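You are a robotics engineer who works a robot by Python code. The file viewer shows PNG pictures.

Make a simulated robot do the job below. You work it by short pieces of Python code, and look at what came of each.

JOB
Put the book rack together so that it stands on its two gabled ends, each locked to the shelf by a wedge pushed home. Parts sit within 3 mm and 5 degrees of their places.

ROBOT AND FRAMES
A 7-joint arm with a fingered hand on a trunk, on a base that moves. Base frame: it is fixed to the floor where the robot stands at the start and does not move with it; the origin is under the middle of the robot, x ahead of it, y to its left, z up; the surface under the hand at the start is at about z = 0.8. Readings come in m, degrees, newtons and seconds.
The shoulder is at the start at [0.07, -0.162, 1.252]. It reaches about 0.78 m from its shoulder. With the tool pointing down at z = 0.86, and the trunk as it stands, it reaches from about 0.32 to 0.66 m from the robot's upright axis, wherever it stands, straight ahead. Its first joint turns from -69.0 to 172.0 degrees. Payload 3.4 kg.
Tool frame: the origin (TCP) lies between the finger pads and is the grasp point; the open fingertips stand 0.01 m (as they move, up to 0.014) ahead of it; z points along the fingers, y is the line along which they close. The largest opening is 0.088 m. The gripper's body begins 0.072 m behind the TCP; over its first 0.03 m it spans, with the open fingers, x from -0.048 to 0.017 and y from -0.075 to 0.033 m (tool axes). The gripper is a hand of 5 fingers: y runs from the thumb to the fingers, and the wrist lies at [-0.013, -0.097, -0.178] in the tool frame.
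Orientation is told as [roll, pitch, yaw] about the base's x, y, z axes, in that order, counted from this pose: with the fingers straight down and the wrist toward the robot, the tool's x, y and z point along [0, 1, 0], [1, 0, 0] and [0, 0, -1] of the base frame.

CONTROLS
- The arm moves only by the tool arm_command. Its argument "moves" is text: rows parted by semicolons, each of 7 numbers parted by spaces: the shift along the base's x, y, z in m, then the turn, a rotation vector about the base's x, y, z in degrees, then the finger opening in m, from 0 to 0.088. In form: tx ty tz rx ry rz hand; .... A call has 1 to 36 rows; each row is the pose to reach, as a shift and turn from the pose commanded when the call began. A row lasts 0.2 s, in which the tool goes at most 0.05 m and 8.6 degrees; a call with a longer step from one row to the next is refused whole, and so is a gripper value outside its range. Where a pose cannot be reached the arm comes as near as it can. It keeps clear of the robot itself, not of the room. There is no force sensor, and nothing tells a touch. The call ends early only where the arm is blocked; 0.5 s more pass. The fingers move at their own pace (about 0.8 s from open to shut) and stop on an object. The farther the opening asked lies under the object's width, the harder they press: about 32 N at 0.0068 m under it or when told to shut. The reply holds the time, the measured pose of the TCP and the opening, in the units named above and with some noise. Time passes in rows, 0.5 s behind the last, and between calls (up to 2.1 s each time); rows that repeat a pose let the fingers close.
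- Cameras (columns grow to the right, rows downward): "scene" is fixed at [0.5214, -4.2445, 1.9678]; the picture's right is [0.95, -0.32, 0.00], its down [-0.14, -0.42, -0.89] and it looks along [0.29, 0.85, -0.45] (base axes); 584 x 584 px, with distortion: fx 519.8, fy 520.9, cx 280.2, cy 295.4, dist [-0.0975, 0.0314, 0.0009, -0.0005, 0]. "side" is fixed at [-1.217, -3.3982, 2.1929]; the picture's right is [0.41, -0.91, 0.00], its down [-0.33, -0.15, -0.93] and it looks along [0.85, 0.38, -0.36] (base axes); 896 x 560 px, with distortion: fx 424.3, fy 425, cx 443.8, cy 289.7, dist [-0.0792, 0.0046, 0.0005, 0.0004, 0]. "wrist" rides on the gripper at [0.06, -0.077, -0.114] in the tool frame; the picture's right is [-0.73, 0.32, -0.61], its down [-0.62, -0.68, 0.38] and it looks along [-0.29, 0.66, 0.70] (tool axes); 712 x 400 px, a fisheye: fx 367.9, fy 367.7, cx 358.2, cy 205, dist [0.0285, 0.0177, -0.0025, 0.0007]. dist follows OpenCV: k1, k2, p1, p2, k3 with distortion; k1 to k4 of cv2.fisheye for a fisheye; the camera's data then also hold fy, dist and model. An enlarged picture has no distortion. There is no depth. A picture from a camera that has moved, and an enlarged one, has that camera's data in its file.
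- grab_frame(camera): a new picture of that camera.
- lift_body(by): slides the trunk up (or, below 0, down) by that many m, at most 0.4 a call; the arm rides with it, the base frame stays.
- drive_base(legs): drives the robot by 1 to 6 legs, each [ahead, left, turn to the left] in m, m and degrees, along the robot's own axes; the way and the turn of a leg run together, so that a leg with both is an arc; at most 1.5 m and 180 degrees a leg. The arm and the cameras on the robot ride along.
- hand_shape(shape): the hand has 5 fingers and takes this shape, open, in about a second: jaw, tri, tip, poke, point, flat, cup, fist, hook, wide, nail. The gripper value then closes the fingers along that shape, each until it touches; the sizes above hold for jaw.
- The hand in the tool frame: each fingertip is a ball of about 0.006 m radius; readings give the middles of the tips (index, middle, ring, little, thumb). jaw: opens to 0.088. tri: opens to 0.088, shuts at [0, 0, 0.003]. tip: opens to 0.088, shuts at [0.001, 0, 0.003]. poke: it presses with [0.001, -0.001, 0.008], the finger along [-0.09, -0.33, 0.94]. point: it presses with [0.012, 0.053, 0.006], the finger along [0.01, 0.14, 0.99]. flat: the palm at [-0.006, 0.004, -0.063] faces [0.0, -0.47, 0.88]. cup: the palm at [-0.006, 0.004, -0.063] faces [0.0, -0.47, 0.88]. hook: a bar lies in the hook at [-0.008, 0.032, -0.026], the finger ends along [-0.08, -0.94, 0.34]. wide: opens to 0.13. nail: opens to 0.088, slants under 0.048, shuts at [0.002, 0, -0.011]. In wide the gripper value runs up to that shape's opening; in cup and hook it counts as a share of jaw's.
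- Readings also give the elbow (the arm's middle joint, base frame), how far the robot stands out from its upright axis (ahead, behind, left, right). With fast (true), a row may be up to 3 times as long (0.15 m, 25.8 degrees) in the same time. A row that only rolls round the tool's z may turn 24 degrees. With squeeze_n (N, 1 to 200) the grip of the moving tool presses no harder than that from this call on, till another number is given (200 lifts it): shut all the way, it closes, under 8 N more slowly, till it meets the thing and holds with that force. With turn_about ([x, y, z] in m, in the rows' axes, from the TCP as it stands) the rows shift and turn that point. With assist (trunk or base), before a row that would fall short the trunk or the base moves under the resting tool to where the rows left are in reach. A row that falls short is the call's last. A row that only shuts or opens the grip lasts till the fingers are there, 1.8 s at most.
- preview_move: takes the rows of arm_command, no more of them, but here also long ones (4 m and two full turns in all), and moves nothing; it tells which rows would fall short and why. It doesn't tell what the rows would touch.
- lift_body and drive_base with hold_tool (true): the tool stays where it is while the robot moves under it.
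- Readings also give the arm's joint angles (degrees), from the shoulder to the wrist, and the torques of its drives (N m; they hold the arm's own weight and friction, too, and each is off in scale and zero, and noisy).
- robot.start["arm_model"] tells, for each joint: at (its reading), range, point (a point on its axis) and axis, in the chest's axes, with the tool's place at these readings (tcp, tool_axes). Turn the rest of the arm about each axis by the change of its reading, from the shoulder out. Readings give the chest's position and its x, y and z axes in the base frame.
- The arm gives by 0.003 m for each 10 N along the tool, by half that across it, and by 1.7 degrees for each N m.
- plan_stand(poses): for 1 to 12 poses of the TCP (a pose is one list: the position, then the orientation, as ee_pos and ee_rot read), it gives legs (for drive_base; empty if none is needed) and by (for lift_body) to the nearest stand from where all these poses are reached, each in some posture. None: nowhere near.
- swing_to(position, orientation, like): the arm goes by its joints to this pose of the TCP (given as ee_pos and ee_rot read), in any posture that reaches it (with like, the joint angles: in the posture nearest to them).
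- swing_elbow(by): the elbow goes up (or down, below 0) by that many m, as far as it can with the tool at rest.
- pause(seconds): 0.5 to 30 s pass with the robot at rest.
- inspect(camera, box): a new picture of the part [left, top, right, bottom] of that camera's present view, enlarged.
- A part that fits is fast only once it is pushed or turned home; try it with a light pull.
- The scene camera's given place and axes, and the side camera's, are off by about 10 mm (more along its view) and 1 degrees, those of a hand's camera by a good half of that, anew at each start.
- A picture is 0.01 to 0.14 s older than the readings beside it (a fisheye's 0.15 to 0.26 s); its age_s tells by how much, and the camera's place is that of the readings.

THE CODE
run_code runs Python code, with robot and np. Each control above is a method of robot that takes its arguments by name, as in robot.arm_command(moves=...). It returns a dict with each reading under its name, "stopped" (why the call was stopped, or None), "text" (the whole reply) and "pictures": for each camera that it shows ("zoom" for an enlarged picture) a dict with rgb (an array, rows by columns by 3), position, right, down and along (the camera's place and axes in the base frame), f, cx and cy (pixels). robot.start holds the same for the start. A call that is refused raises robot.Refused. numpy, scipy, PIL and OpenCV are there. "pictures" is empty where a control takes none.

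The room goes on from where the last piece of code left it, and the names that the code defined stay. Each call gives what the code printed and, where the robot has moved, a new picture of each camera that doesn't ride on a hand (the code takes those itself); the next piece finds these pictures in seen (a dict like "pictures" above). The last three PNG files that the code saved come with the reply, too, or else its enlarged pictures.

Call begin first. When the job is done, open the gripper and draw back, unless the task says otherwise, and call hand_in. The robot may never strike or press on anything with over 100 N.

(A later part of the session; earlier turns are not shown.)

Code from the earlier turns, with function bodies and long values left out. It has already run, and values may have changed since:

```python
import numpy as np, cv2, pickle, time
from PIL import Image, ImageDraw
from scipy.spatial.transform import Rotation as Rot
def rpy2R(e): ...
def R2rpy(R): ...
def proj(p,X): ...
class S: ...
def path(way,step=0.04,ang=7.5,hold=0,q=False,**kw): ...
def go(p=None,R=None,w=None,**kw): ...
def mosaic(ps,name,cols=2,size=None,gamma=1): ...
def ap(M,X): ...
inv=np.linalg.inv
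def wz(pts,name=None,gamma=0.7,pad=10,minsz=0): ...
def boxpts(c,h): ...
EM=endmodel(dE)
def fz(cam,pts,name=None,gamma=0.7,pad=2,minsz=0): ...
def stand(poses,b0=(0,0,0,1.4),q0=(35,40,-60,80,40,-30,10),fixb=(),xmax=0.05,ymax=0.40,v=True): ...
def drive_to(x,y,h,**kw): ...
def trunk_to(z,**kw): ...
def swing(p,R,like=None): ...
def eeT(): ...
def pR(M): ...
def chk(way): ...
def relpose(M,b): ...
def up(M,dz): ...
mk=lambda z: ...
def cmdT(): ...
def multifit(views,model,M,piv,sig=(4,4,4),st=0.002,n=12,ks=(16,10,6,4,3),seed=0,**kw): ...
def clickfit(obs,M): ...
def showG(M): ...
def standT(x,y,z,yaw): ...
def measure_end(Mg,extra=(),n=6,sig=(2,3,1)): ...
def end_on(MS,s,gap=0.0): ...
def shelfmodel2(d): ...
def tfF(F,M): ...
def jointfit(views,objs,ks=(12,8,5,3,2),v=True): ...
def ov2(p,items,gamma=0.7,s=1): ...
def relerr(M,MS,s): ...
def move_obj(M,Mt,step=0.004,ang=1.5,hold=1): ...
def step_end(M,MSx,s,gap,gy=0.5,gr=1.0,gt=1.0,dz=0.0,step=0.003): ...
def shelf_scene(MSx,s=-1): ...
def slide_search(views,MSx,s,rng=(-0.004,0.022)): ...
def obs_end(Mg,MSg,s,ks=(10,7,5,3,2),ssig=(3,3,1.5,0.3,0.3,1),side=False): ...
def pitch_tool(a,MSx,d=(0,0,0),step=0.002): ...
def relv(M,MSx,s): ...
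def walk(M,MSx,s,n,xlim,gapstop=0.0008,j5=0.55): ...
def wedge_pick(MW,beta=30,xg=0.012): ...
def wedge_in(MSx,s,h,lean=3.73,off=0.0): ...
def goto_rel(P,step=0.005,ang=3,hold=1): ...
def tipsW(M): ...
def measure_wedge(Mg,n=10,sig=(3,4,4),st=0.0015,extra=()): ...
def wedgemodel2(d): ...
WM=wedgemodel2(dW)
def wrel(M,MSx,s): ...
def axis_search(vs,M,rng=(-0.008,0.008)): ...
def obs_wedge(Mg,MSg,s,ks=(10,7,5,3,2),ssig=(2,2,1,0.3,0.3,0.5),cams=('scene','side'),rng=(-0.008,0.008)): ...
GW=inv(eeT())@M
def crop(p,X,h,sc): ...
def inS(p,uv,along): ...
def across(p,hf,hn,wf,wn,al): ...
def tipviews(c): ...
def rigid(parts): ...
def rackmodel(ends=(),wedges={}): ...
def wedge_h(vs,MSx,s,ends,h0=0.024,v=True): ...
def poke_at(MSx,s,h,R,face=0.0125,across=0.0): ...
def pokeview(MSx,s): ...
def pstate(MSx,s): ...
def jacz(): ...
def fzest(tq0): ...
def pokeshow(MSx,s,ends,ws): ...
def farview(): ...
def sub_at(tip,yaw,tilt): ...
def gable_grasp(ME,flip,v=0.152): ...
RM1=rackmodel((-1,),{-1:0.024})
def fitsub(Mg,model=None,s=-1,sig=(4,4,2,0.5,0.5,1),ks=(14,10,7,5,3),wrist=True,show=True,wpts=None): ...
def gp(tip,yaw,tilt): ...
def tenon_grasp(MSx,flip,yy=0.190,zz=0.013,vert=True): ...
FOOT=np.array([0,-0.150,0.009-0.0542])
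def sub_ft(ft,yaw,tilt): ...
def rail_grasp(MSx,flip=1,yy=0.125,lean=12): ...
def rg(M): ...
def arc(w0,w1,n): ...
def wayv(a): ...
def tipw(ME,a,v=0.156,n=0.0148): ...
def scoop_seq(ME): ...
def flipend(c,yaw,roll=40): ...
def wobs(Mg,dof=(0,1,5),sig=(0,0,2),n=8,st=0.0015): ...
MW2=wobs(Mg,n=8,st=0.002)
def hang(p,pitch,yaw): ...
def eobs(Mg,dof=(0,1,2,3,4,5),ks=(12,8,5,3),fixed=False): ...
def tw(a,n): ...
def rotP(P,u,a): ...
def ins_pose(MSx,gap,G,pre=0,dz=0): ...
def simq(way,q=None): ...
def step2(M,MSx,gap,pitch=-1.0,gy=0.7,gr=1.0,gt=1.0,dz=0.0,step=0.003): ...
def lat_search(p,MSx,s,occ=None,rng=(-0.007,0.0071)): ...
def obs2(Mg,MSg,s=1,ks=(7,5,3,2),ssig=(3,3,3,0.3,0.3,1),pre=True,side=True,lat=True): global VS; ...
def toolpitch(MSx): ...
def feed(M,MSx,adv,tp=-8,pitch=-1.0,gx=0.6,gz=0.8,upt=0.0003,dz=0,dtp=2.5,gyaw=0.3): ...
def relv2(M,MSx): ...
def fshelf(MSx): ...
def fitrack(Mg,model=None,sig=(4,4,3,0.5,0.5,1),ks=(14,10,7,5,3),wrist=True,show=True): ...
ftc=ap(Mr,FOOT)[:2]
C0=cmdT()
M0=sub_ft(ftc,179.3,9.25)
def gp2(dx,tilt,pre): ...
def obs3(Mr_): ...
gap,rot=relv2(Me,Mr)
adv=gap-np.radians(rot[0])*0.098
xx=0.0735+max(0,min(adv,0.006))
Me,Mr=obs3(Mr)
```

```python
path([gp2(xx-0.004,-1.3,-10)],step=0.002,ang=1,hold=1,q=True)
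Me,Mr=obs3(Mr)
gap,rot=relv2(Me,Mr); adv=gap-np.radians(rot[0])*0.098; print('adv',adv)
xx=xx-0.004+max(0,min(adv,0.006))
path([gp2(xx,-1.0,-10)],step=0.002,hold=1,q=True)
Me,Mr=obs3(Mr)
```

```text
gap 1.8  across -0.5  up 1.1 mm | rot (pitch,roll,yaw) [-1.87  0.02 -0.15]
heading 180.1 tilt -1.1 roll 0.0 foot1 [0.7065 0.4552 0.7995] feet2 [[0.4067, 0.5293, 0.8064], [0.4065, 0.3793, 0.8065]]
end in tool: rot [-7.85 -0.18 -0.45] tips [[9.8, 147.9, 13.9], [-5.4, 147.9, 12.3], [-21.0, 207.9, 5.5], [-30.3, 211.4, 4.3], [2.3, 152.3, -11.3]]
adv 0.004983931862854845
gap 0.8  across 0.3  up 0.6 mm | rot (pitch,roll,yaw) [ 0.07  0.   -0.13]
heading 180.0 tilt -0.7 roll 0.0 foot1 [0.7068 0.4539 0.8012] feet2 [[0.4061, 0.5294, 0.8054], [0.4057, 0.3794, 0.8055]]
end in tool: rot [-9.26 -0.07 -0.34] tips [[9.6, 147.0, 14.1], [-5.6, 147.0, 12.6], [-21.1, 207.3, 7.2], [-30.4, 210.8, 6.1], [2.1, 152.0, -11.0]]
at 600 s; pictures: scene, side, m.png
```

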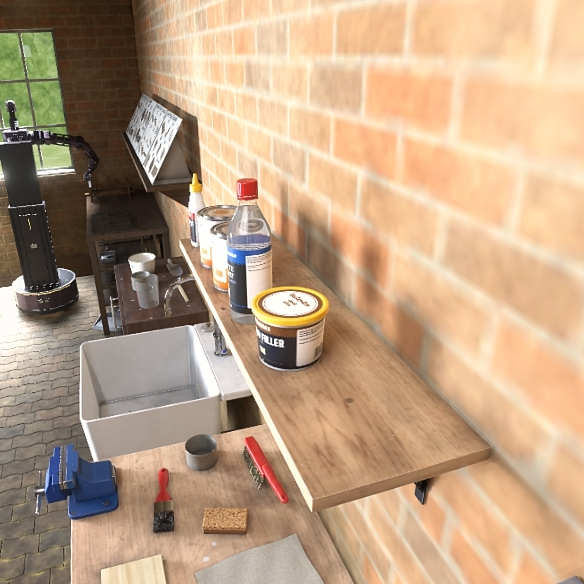

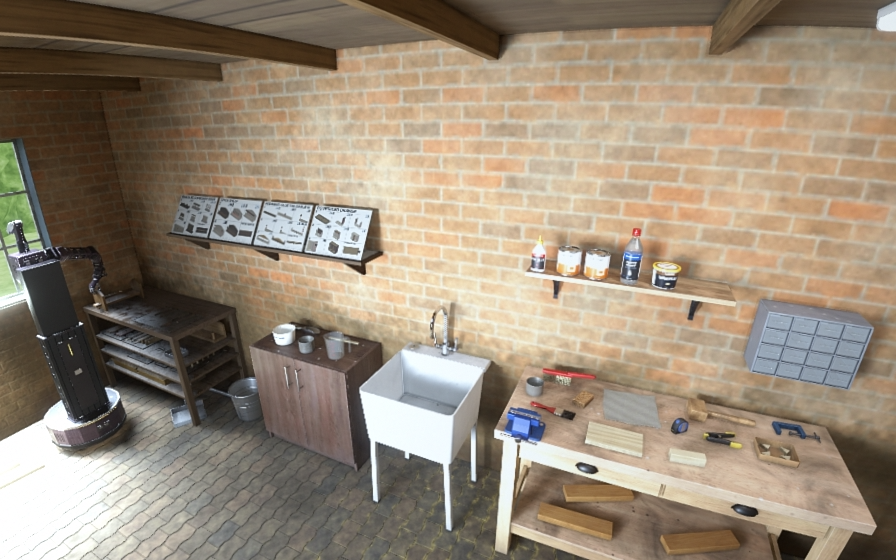

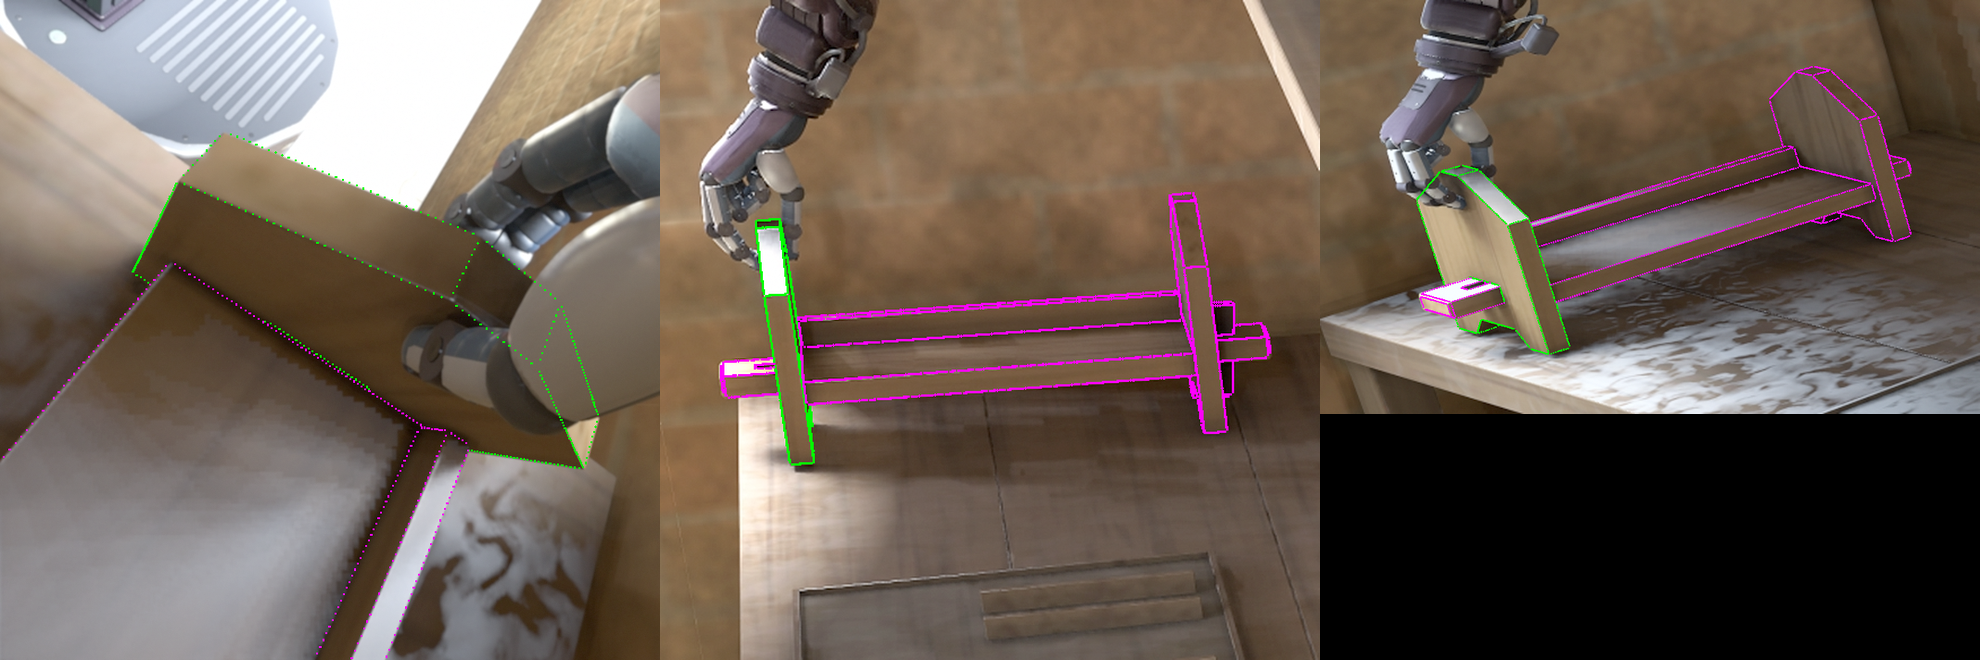

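```python
path([gp2(xx+0.0005,-0.5,-10),gp2(xx+0.0005,-0.15,-10)],step=0.0015,hold=1,q=True)
path([gp2(xx+0.0005,-0.15,-5)],ang=1.5,hold=0,q=True)
for w in (0.012,0.018,0.025,0.045): go(w=w,hold=1,q=True)
Me,Mr=obs3(sub_ft(ap(Mr,FOOT)[:2],180,0))
way=[(S.p+[-0.004,0,0.05],None,None)]
if chk(way): path(way,step=0.012,hold=1)
```

```text
gap 2.1  across -0.3  up 1.0 mm | rot (pitch,roll,yaw) [ 0.13  0.03 -0.1 ]
heading 180.2 tilt 0.1 roll 0.1 foot1 [0.7076 0.4555 0.8   ] feet2 [[0.4053, 0.5292, 0.8006], [0.4056, 0.3792, 0.8008]]
end in tool: rot [-5.06 -0.15 -0.7 ] tips [[7.4, 145.6, 28.5], [-6.2, 146.2, 27.8], [-19.5, 199.0, -1.6], [-29.9, 204.1, -1.9], [2.1, 152.6, -28.9]]
every row is in reach
t 608.4 pos [0.3921, 0.4534, 1.001] rot [0.2, 5.0, 179.4] w 0.0443 stop None 
  q [53.4, 80.4, -95.8, 63.6, 138.0, -66.7, -128.6] tq [5.35, 7.23, 3.54, -1.32, 0.3, -0.37, 0.03] elb [0.3676, 0.2877, 1.352] base [-0.0938, 0.1492, 90.2] chest [-0.0872, 0.1501, 1.4011]
  err mm [-1.0882  0.0311 -0.8969] deg [-0.0949 -0.2775  0.0003]
at 608 s; pictures: scene, side, m.png
```

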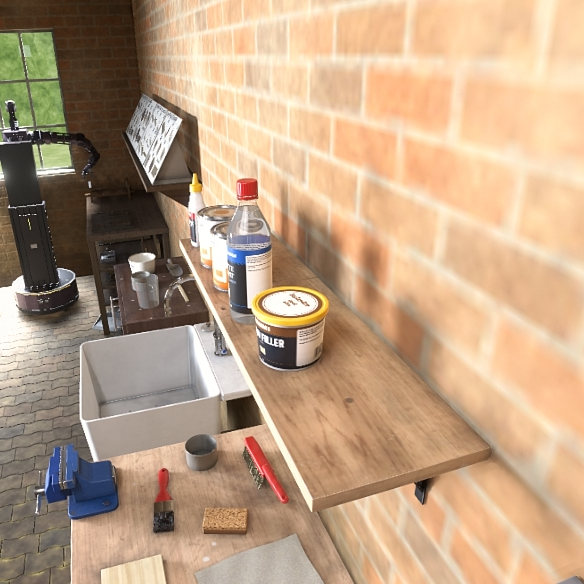

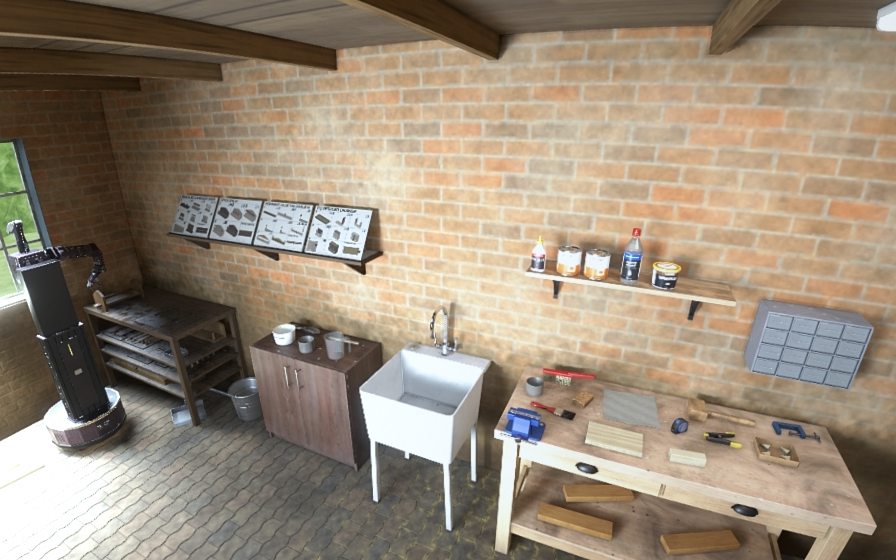

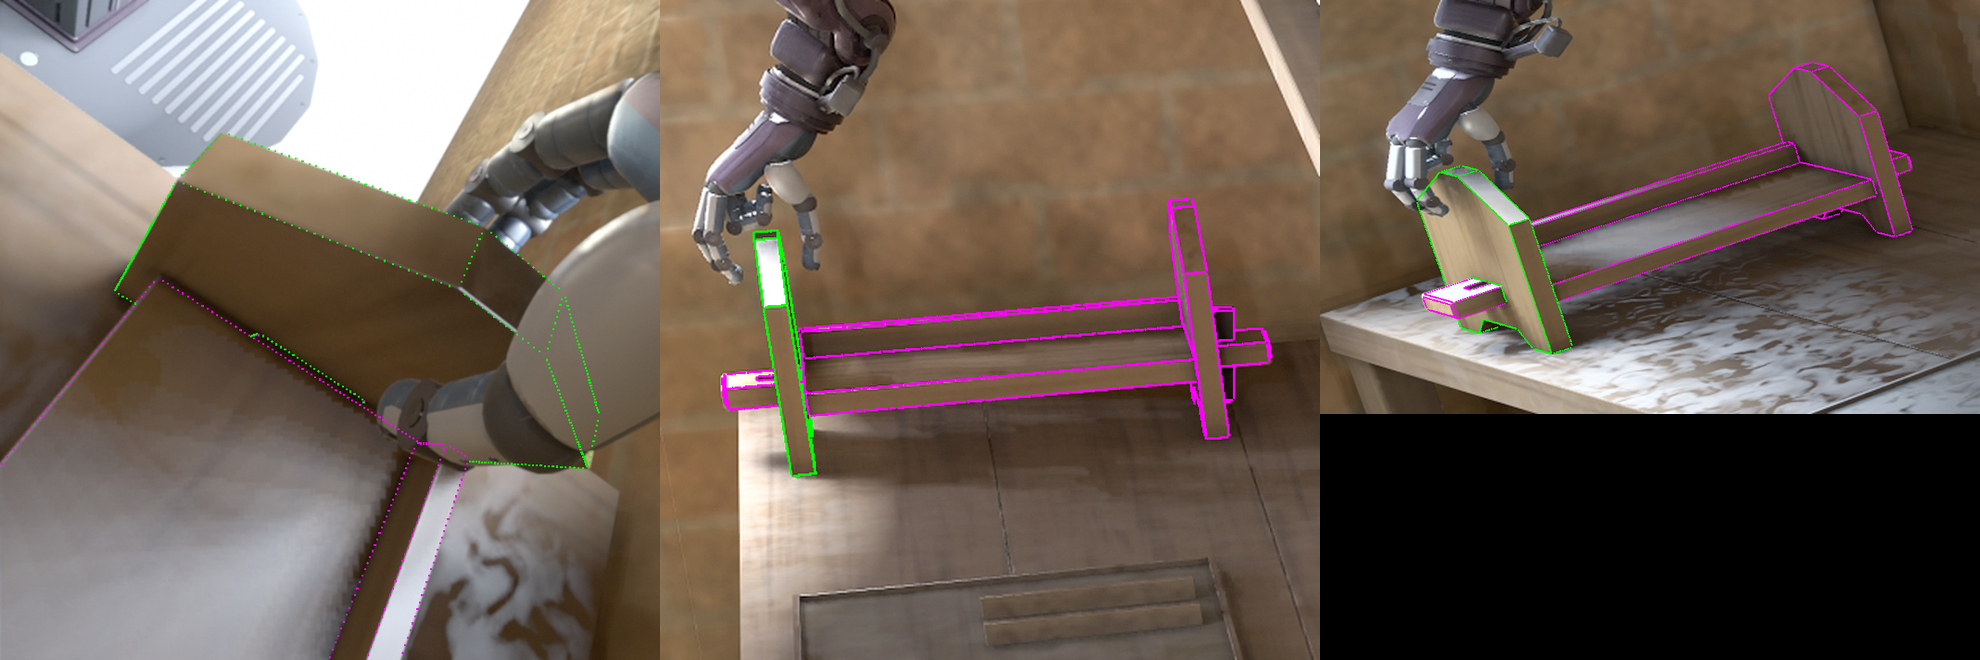

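```python
MR=sub_ft((0.7070,0.4548),180.1,0); print(MR[:3,3])
z=wz(ap(MR,boxpts((0,0.15,0.018),(0.068,0.012,0.005))),pad=4); a=fz('scene',boxpts(ap(MR,[0,0.165,0.02]),(0.04,0.03,0.04)))
c=proj(a,ap(MR,[0,0.16,0.015]))[0]; im=Image.fromarray(a['rgb']).crop((c[0]-110,c[1]-110,c[0]+110,c[1]+110)).resize((900,900),Image.BICUBIC)
mosaic([Image.fromarray(z['rgb']).resize((900,900),Image.BICUBIC),im],'m',cols=2,gamma=0.65)
Pp=wedge_pick(MW2,20,0.015); GWn=inv(Pp)@MW2; print(Pp[:3,3],R2rpy(Pp[:3,:3])); print(GWn,GW)
b,Qp=stand([pR(up(Pp,0.12)),pR(Pp)],(0.0,-0.5,30,1.3),(20,50,-30,80,20,-40,40))
Pin=[wedge_in(MR,1,h)@inv(GWn) for h in (0.12,0.085,0.04)]; print(Pin[1][:3,3],R2rpy(Pin[1][:3,:3]))
b2,Qi=stand([pR(P) for P in Pin],(-0.30,0.33,45,1.345),(12,29,-22,78,-43,-57,0),fixb=(0,1,2,3))
```

```text
[0.557  0.4545 0.8462]
[ 0.4624 -0.3614  0.8173] [20.      0.     61.7809]
[[ 0.9155  0.4024 -0.     -0.0137]
 [ 0.     -0.      1.     -0.001 ]
 [ 0.4024 -0.9155 -0.     -0.003 ]
 [ 0.      0.      0.      1.    ]] [[ 0.9099  0.4149 -0.0015 -0.0205]
 [-0.0166  0.0399  0.9991 -0.0015]
 [ 0.4146 -0.909   0.0432 -0.0097]
 [ 0.      0.      0.      1.    ]]
base [ 0.013 -0.811 86.833  1.202] cost 0.11 margin [ 84.  61. 102.  46.  93.  47. 121.]
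[[ 23.  86. -40.  98.  71. -34.  51.]
 [ 18.  73. -45.  84.  62. -23.  48.]]
[0.3727 0.4552 0.9348] [-70.    0.   90.1]
base [-0.3    0.33  45.     1.345] cost 0.23 margin [94. 68. 79. 56. 88. 50. 99.]
[[ 28.  57. -63.  82. -49. -31.  45.]
 [ 28.  53. -65.  73. -60. -31.  56.]
 [ 29.  45. -68.  58. -76. -30.  73.]]
at 608 s; pictures: m.png
```

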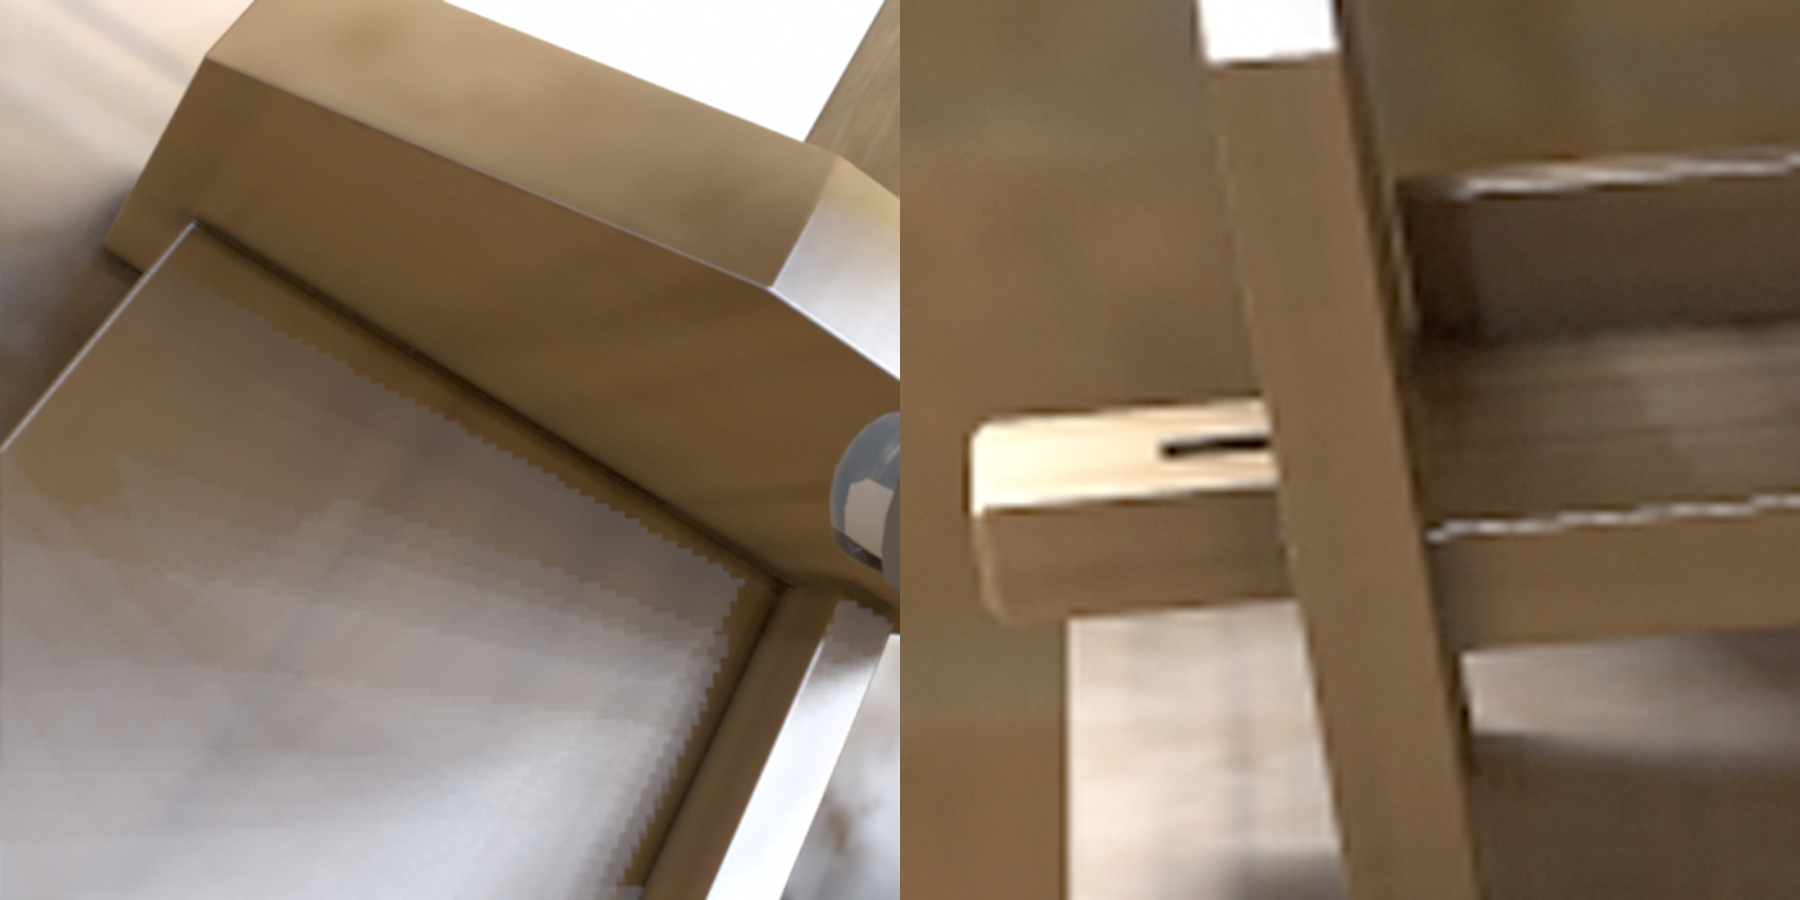

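```python
go([0.30,0.40,1.07],rpy2R([0,5,170]),step=0.02,q=True)
r=robot.hand_shape(shape='tip'); S.last=r; S.w=0.088
b,Qp=stand([pR(up(Pp,0.16)),pR(up(Pp,0.05)),pR(Pp)],(-0.02,-0.60,60,1.27),(20,70,-40,90,50,-30,50),fixb=(0,1,2,3))
drive_to(-0.02,-0.60,90.2)
drive_to(-0.02,-0.60,60)
```

```text
base [-0.02 -0.6  60.    1.27] cost 0.18 margin [ 83.  67.  97.  35.  88.  47. 141.]
[[ 23.  80. -42. 109.  75. -34.  31.]
 [ 17.  68. -47.  95.  71. -24.  23.]
 [ 17.  62. -50.  85.  76. -20.  13.]]
t 616.2 pos [0.3773, -0.3499, 1.0686] rot [-0.2, 4.9, 171.4] w 0.088 stop None 
  q [55.9, 102.4, -93.9, 108.7, 125.8, -49.3, -98.6] tq [1.99, 6.84, 4.1, 0.21, 0.36, -0.14, -0.02] elb [0.4622, -0.5562, 1.4181] base [-0.0051, -0.6114, 91.8] chest [-0.0022, -0.6087, 1.3974]
t 619.2 pos [0.4426, -0.5775, 1.0687] rot [-0.3, 4.8, 139.5] w 0.088 stop None 
  q [55.9, 102.3, -93.8, 108.7, 125.8, -49.3, -98.6] tq [2.13, 6.99, 4.14, -0.06, 0.36, -0.19, -0.01] elb [0.4063, -0.8003, 1.419] base [-0.0193, -0.5979, 60.0] chest [-0.0171, -0.5994, 1.3966]
at 619 s; pictures: scene, side
```

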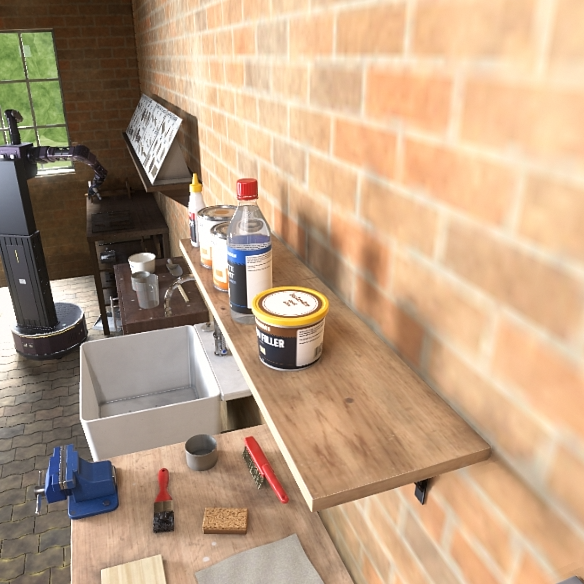

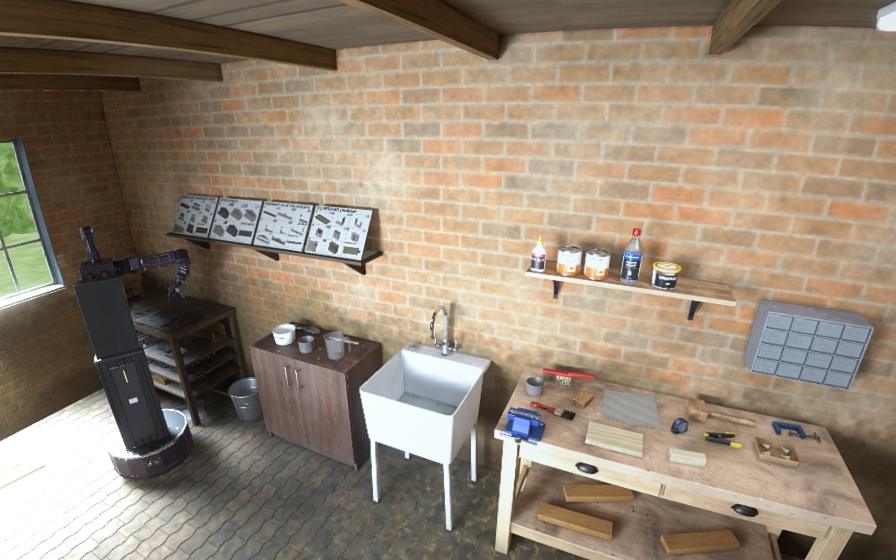

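```python
swing(*pR(up(Pp,0.29)),like=Qp[0])
trunk_to(1.275)
if chk([pR(up(Pp,0.025)),pR(Pp)]):
    go(*pR(up(Pp,0.025)),w=0.036,step=0.02,hold=1)
    MW2b=wobs(MW2,dof=(0,1,5),n=8,st=0.002)
```

```text
t 622.4 pos [0.4612, -0.3621, 1.1071] rot [19.8, 0.1, 62.0] w 0.088 stop None 
  q [24.8, 81.1, -43.5, 110.9, 73.9, -34.9, 33.3] tq [6.4, 9.61, 5.35, 0.27, 0.1, 0.51, -0.05] elb [0.4377, -0.7283, 1.3397] base [-0.0193, -0.5979, 60.0] chest [-0.0168, -0.599, 1.394]
every row is in reach
t 627.4 pos [0.4621, -0.362, 0.8417] rot [20.3, -0.2, 61.6] w 0.0336 stop None 
  q [16.8, 64.3, -49.1, 89.5, 71.6, -20.9, 18.8] tq [5.86, 9.65, 4.55, 1.94, -0.01, 0.36, 0.04] elb [0.4189, -0.6966, 1.1386] base [-0.0193, -0.5979, 60.0] chest [-0.0169, -0.5994, 1.28]
  err mm [-0.3416 -0.637  -0.6433] deg [ 0.3183  0.1693 -0.1804]
score 53.71215857636882 [ 0.4742 -0.3697  0.8155] 151.63782825026234
tips in wedge frame [[12.9, 24.6, 23.5], [13.3, 24.2, -22.7]]
at 627 s; pictures: scene, side, m.png
```

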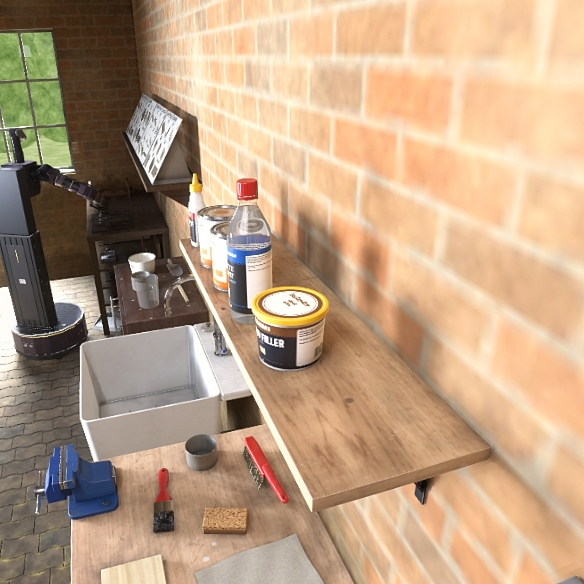

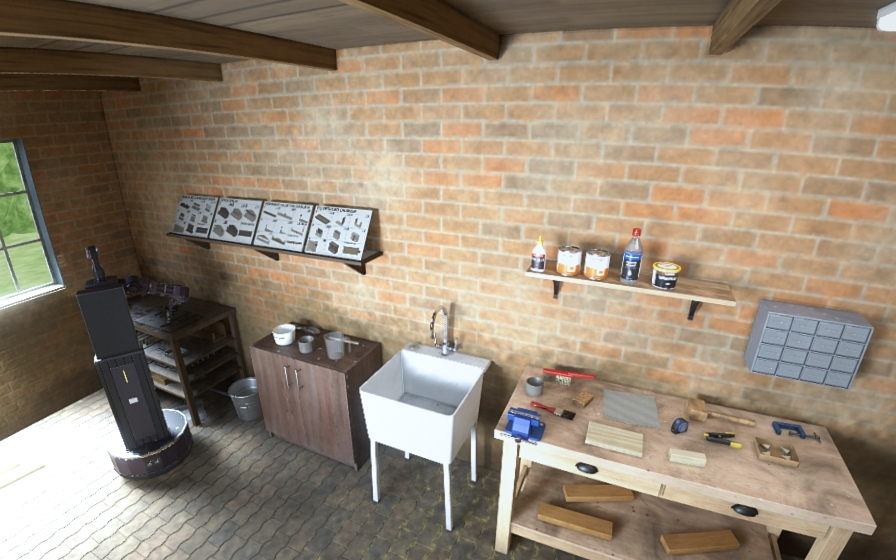

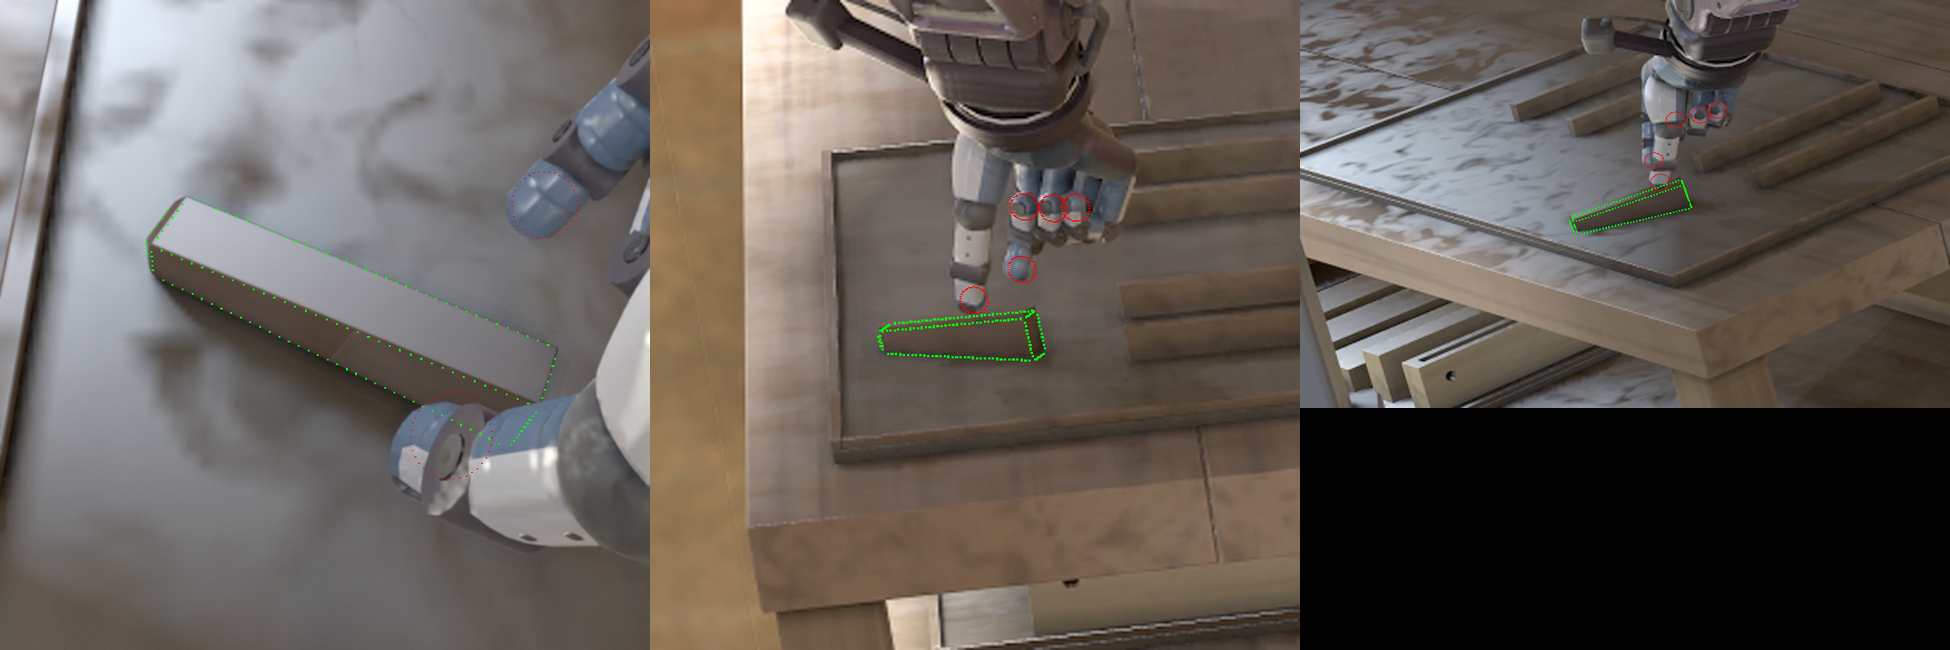

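```python
MW2=MW2b; t0=np.array(S.last['joint torques'])
go(S.p+[0,0,-0.016],step=0.005,q=True); go(S.p+[0,0,-0.007],step=0.002,hold=1,q=True); print(np.array(S.last['joint torques'])-t0); tipsW(MW2)
go(w=0.02,hold=1,q=True); go(w=0.0,hold=4,squeeze_n=6,q=True); print(S.last['width']); tipsW(MW2)
GW2=inv(eeT())@MW2
go(S.p+[0,0,0.03],step=0.006,hold=1,q=True)
M=wobs(eeT()@GW2,dof=(0,1,2,3,4,5),n=4,st=0.001); GW2=inv(eeT())@M; print(GW2)
```

```text
[ 0.95 -0.91 -0.25 -0.68  0.01  0.05 -0.03]
tips in wedge frame [[15.5, 0.2, 23.0], [14.9, 0.4, -25.1]]
0.0058
tips in wedge frame [[17.5, 0.4, 8.9], [15.5, 1.9, -10.0]]
score 64.87865256257288 [ 0.4756 -0.3692  0.8477] 153.3440075513129
tips in wedge frame [[17.3, -1.1, 11.2], [15.8, 0.0, -7.8]]
[[ 0.8998  0.4359  0.02   -0.0138]
 [-0.0306  0.0173  0.9994 -0.0022]
 [ 0.4353 -0.8998  0.0289 -0.0049]
 [ 0.      0.      0.      1.    ]]
at 635 s; pictures: scene, side, m.png
```

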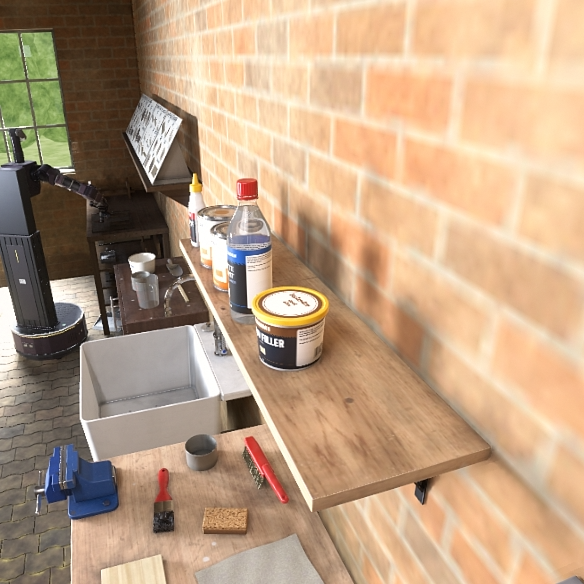

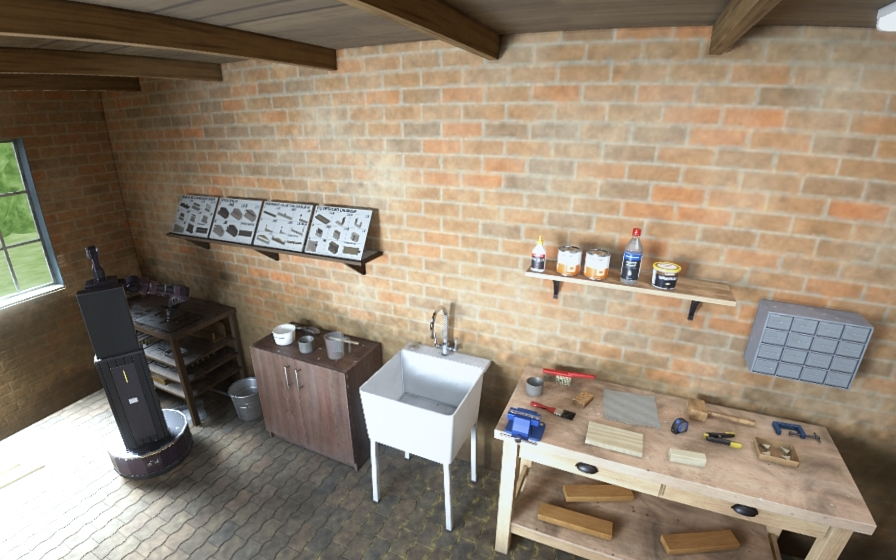

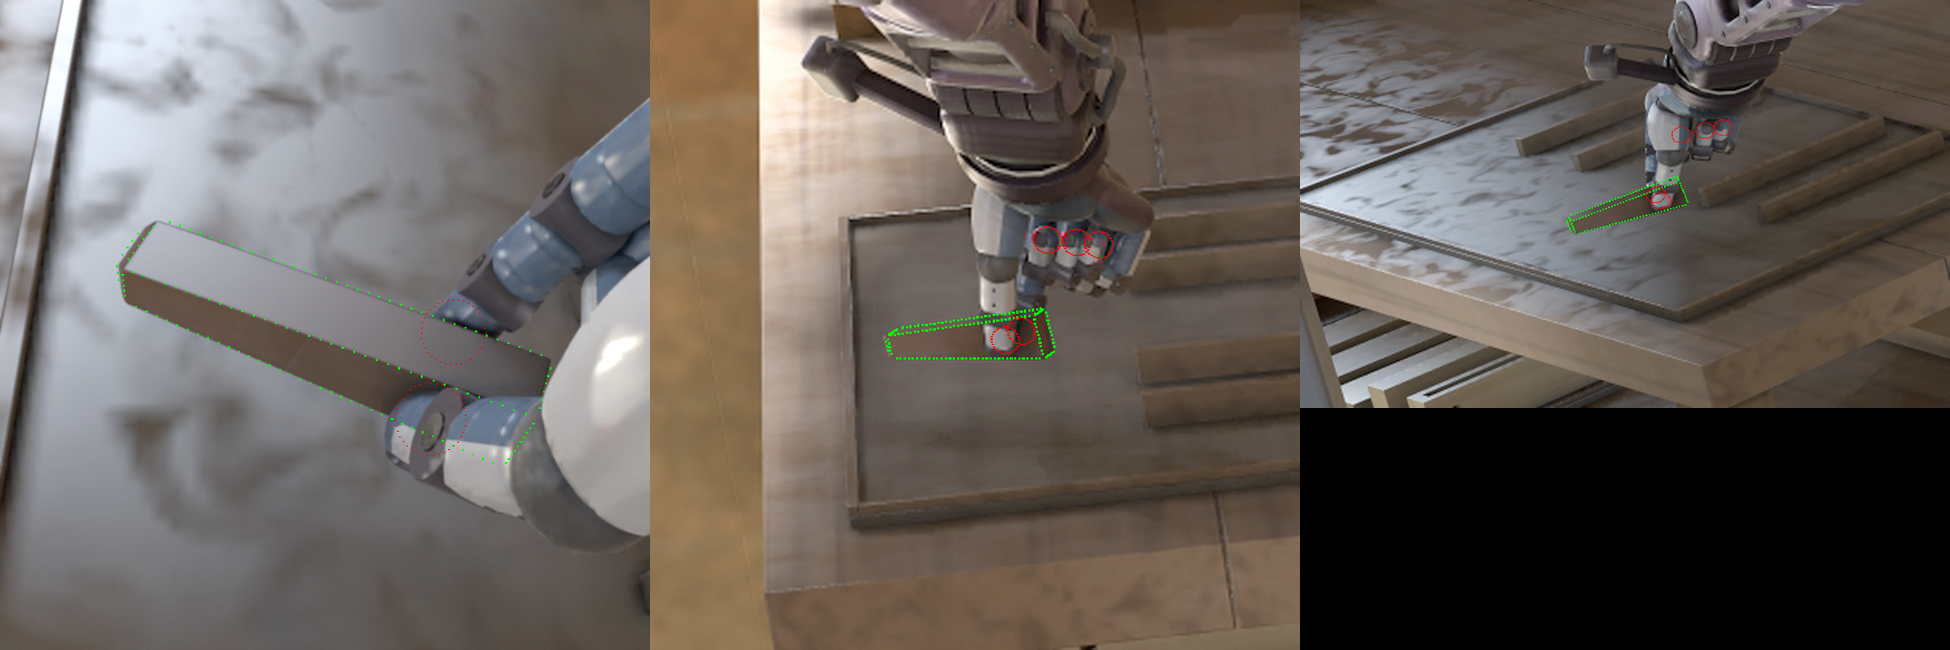

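```python
B3=(-0.30,0.33,45,1.345)
go(S.p+[0,0,0.06],step=0.015,q=True)
trunk_to(1.345)
Pi=wedge_in(MR,1,0.125)@inv(GW2); Pi[0,3]-=0.05; Pr=relpose(Pi,B3); print(Pr[:3,3],R2rpy(Pr[:3,:3]))
way=[(Pr[:3,3],Pr[:3,:3],None)]
Qs=simq(way); print(np.round(Qs[::4]),np.round(Qs[-1]))
if chk(way) and Qs[:,7].max()<1:
    path(way,step=0.012,ang=4,hold=1)
    M,vs=measure_wedge(eeT()@GW2,n=6,extra=('scene','side')); GW2=inv(eeT())@M; print(GW2)
    mosaic([ov2(v,[(M,WM)]) for v in vs],'m',cols=3,size=650)
```

```text
[ 0.5479 -0.3146  0.9705] [-67.9167  -1.6869 106.2045]
[[ 18.  73. -45. 101.  66. -27.  29.   0.]
 [ 17.  71. -44. 104.  49. -30.  33.   0.]
 [ 16.  69. -42. 105.  36. -33.  34.   0.]
 [ 15.  67. -41. 106.  23. -36.  33.   0.]
 [ 14.  64. -41. 106.  11. -37.  31.   0.]
 [ 13.  62. -41. 105.  -0. -37.  28.   0.]
 [ 11.  59. -40. 103. -13. -36.  26.   0.]
 [ 10.  56. -39.  99. -26. -33.  24.   0.]
 [  8.  53. -37.  94. -41. -29.  24.   0.]] [  8.  53. -37.  94. -41. -29.  24.   0.]
every row is in reach
t 643.7 pos [0.5468, -0.3138, 0.9721] rot [-67.8, -1.8, 106.2] w 0.0046 stop None 
  q [7.3, 52.4, -35.9, 95.0, -39.6, -29.3, 22.2] tq [6.45, 7.76, 4.17, 2.68, -0.39, -0.05, 0.07] elb [0.3816, -0.6946, 1.1461] base [-0.0193, -0.5979, 60.0] chest [-0.0179, -0.5992, 1.3414]
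  err mm [-1.1171  0.8087  1.6345] deg [ 0.076   0.1436 -0.0009]
score 152
tips in wedge frame [[16.8, 0.5, 10.1], [15.6, -0.6, -9.0]]
[[ 0.9059  0.4215  0.041  -0.0144]
 [-0.0496  0.0095  0.9987 -0.0009]
 [ 0.4205 -0.9068  0.0295 -0.0029]
 [ 0.      0.      0.      1.    ]]
at 644 s; pictures: scene, side, m.png
```

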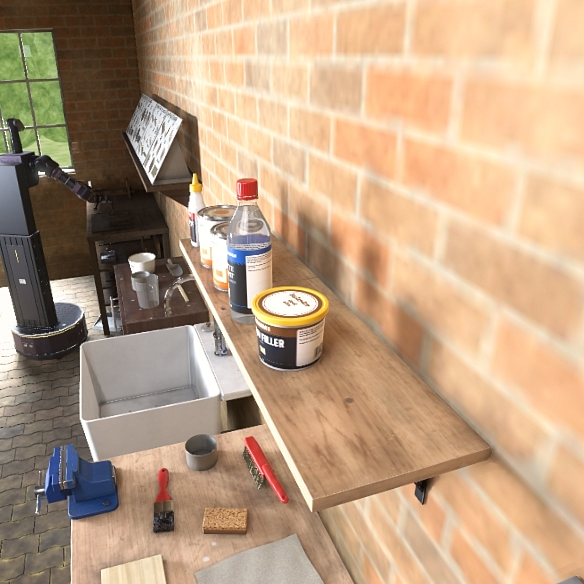

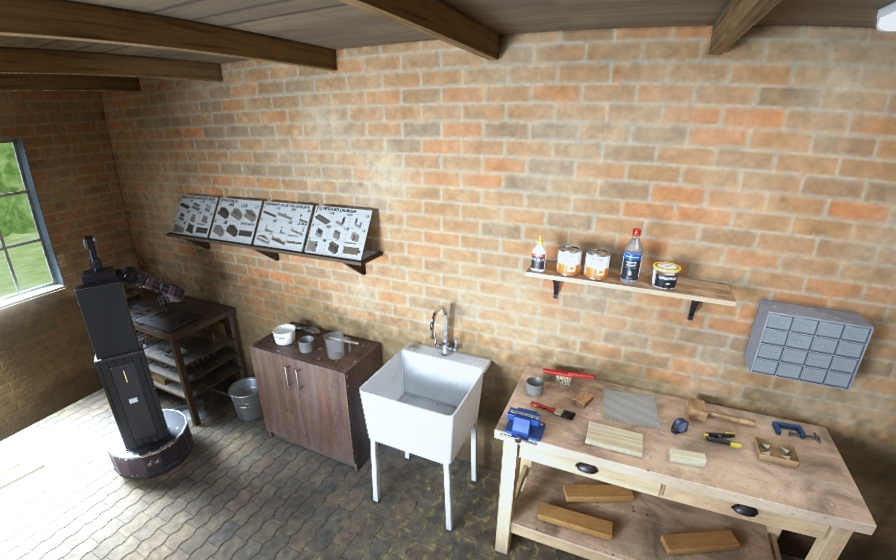

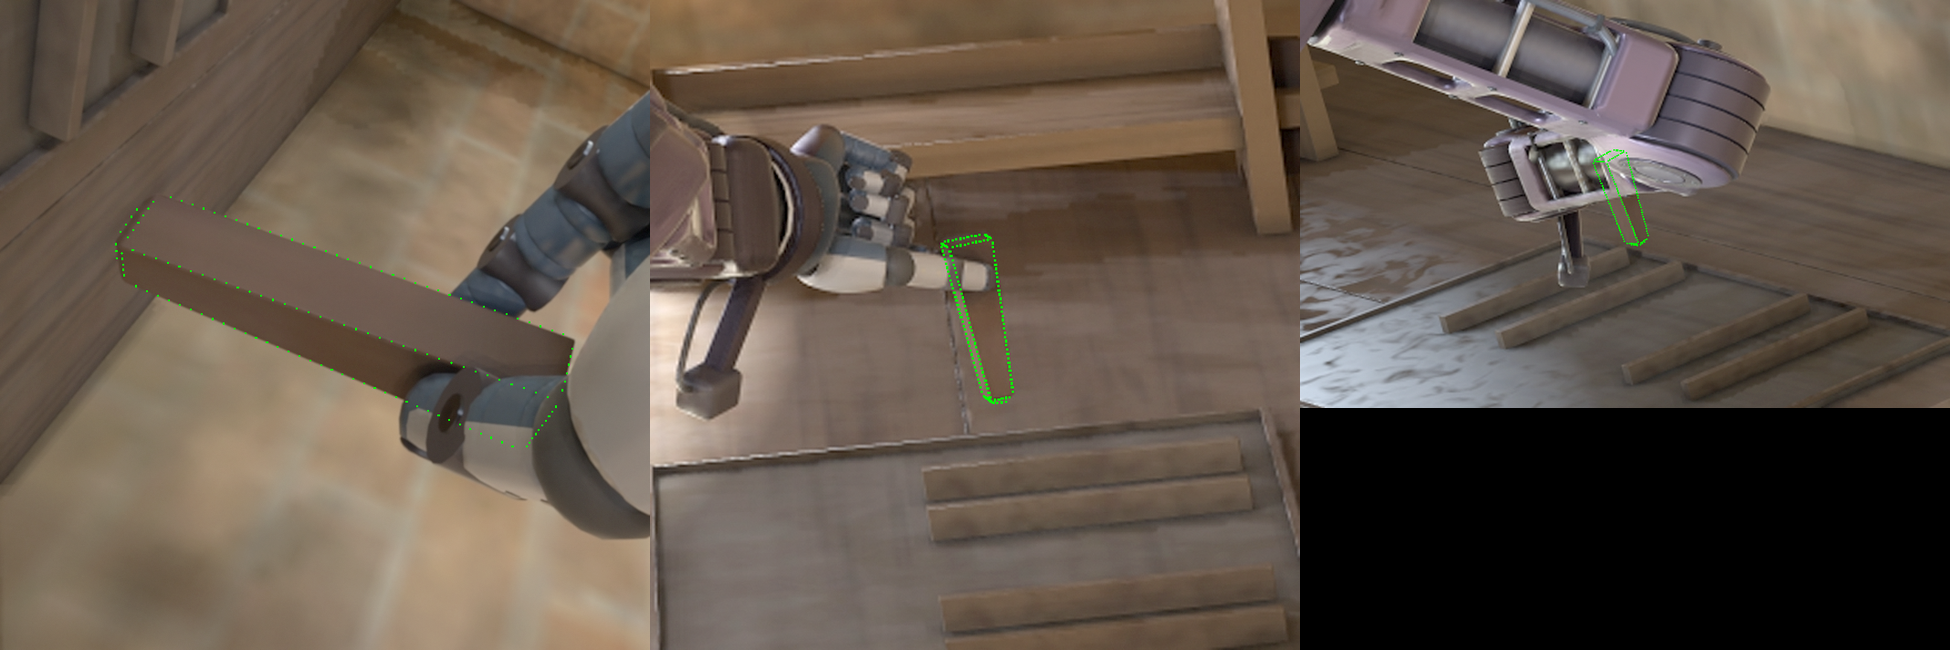

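```python
drive_to(*S.last['robot x, y, heading'][:2],45)
drive_to(-0.33,0.10,45)
drive_to(-0.31,0.33,45)
Pi=wedge_in(MR,1,0.10)@inv(GW2); Pi[0,3]-=0.012; print(Pi[:3,3],R2rpy(Pi[:3,:3]))
chk([pR(Pi),pR(wedge_in(MR,1,0.035)@inv(GW2))])
```

```text
t 645.3 pos [0.603, -0.4771, 0.9718] rot [-67.8, -1.9, 90.5] w 0.0046 stop None 
  q [7.4, 52.4, -35.9, 95.0, -39.5, -29.3, 22.2] tq [6.2, 7.91, 4.52, 2.55, -0.27, -0.14, -0.03] elb [0.3423, -0.7964, 1.145] base [-0.023, -0.5957, 44.5] chest [-0.018, -0.5989, 1.3427]
t 650.6 pos [0.2491, 0.2461, 0.9767] rot [-68.2, -2.2, 98.0] w 0.0042 stop None 
  q [7.6, 52.4, -36.6, 95.8, -38.9, -30.4, 21.3] tq [8.1, 6.93, 4.75, 3.0, -0.33, -0.24, -0.04] elb [0.0393, -0.1, 1.145] base [-0.3481, 0.051, 51.7] chest [-0.3467, 0.0396, 1.3419]
!! time: 653.1
ee_pos: [0.1771, 0.4289, 0.9719]
ee_rot: [-67.7, -1.8, 111.3]
width: 0.0042
shape: tip
fingertips: [[0.0002, 0.0097, 0.0037], [-0.0062, -0.0012, -0.0492], [-0.0206, -0.004, -0.0549], [-0.0316, -0.0055, -0.0588], [0.0018, -0.0102, 0.0017]]
joint angles: [6.9, 52.7, -36.0, 96.0, -39.4, -30.1, 22.0]
joint torques: [6.0, 8.14, 4.49, 2.74, -0.44, -0.13, 0.05]
elbow: [0.0493, 0.0355, 1.1465]
trunk travel left (down, up): [-0.828, 0.112]
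robot x, y, heading: [-0.3609, 0.0984, 64.9]
stands out: [0.545, 0.261, 0.261, 0.478]
chest position: [-0.3562, 0.095, 1.3428]
chest axes: [[0.4224, 0.9064, -0.0009], [-0.9064, 0.4224, 0.0043], [0.0042, -0.001, 1.0]]
stopped in leg 1: the robot was blocked; the commanded pose is now the measured one
t 653.6 pos [0.1774, 0.4292, 0.9716] rot [-67.7, -1.8, 111.3] w 0.0044 stop None 
  q [7.0, 52.6, -36.0, 95.7, -39.4, -29.9, 22.0] tq [5.69, 8.01, 4.89, 2.52, -0.41, -0.07, 0.02] elb [0.0493, 0.0355, 1.1465] base [-0.3608, 0.098, 64.9] chest [-0.3568, 0.0949, 1.3437]
[0.3591 0.4557 0.9493] [-68.8334  -2.8     90.8273]
would fall short: row 2 (row 2: the arm is stretched; short by 0.055 m and 0.0 degrees; the last pose is in reach with the trunk moved by -0.15 m; with assist the robot looks for a place from which the rows are in reach)
at 654 s; pictures: scene, side
```

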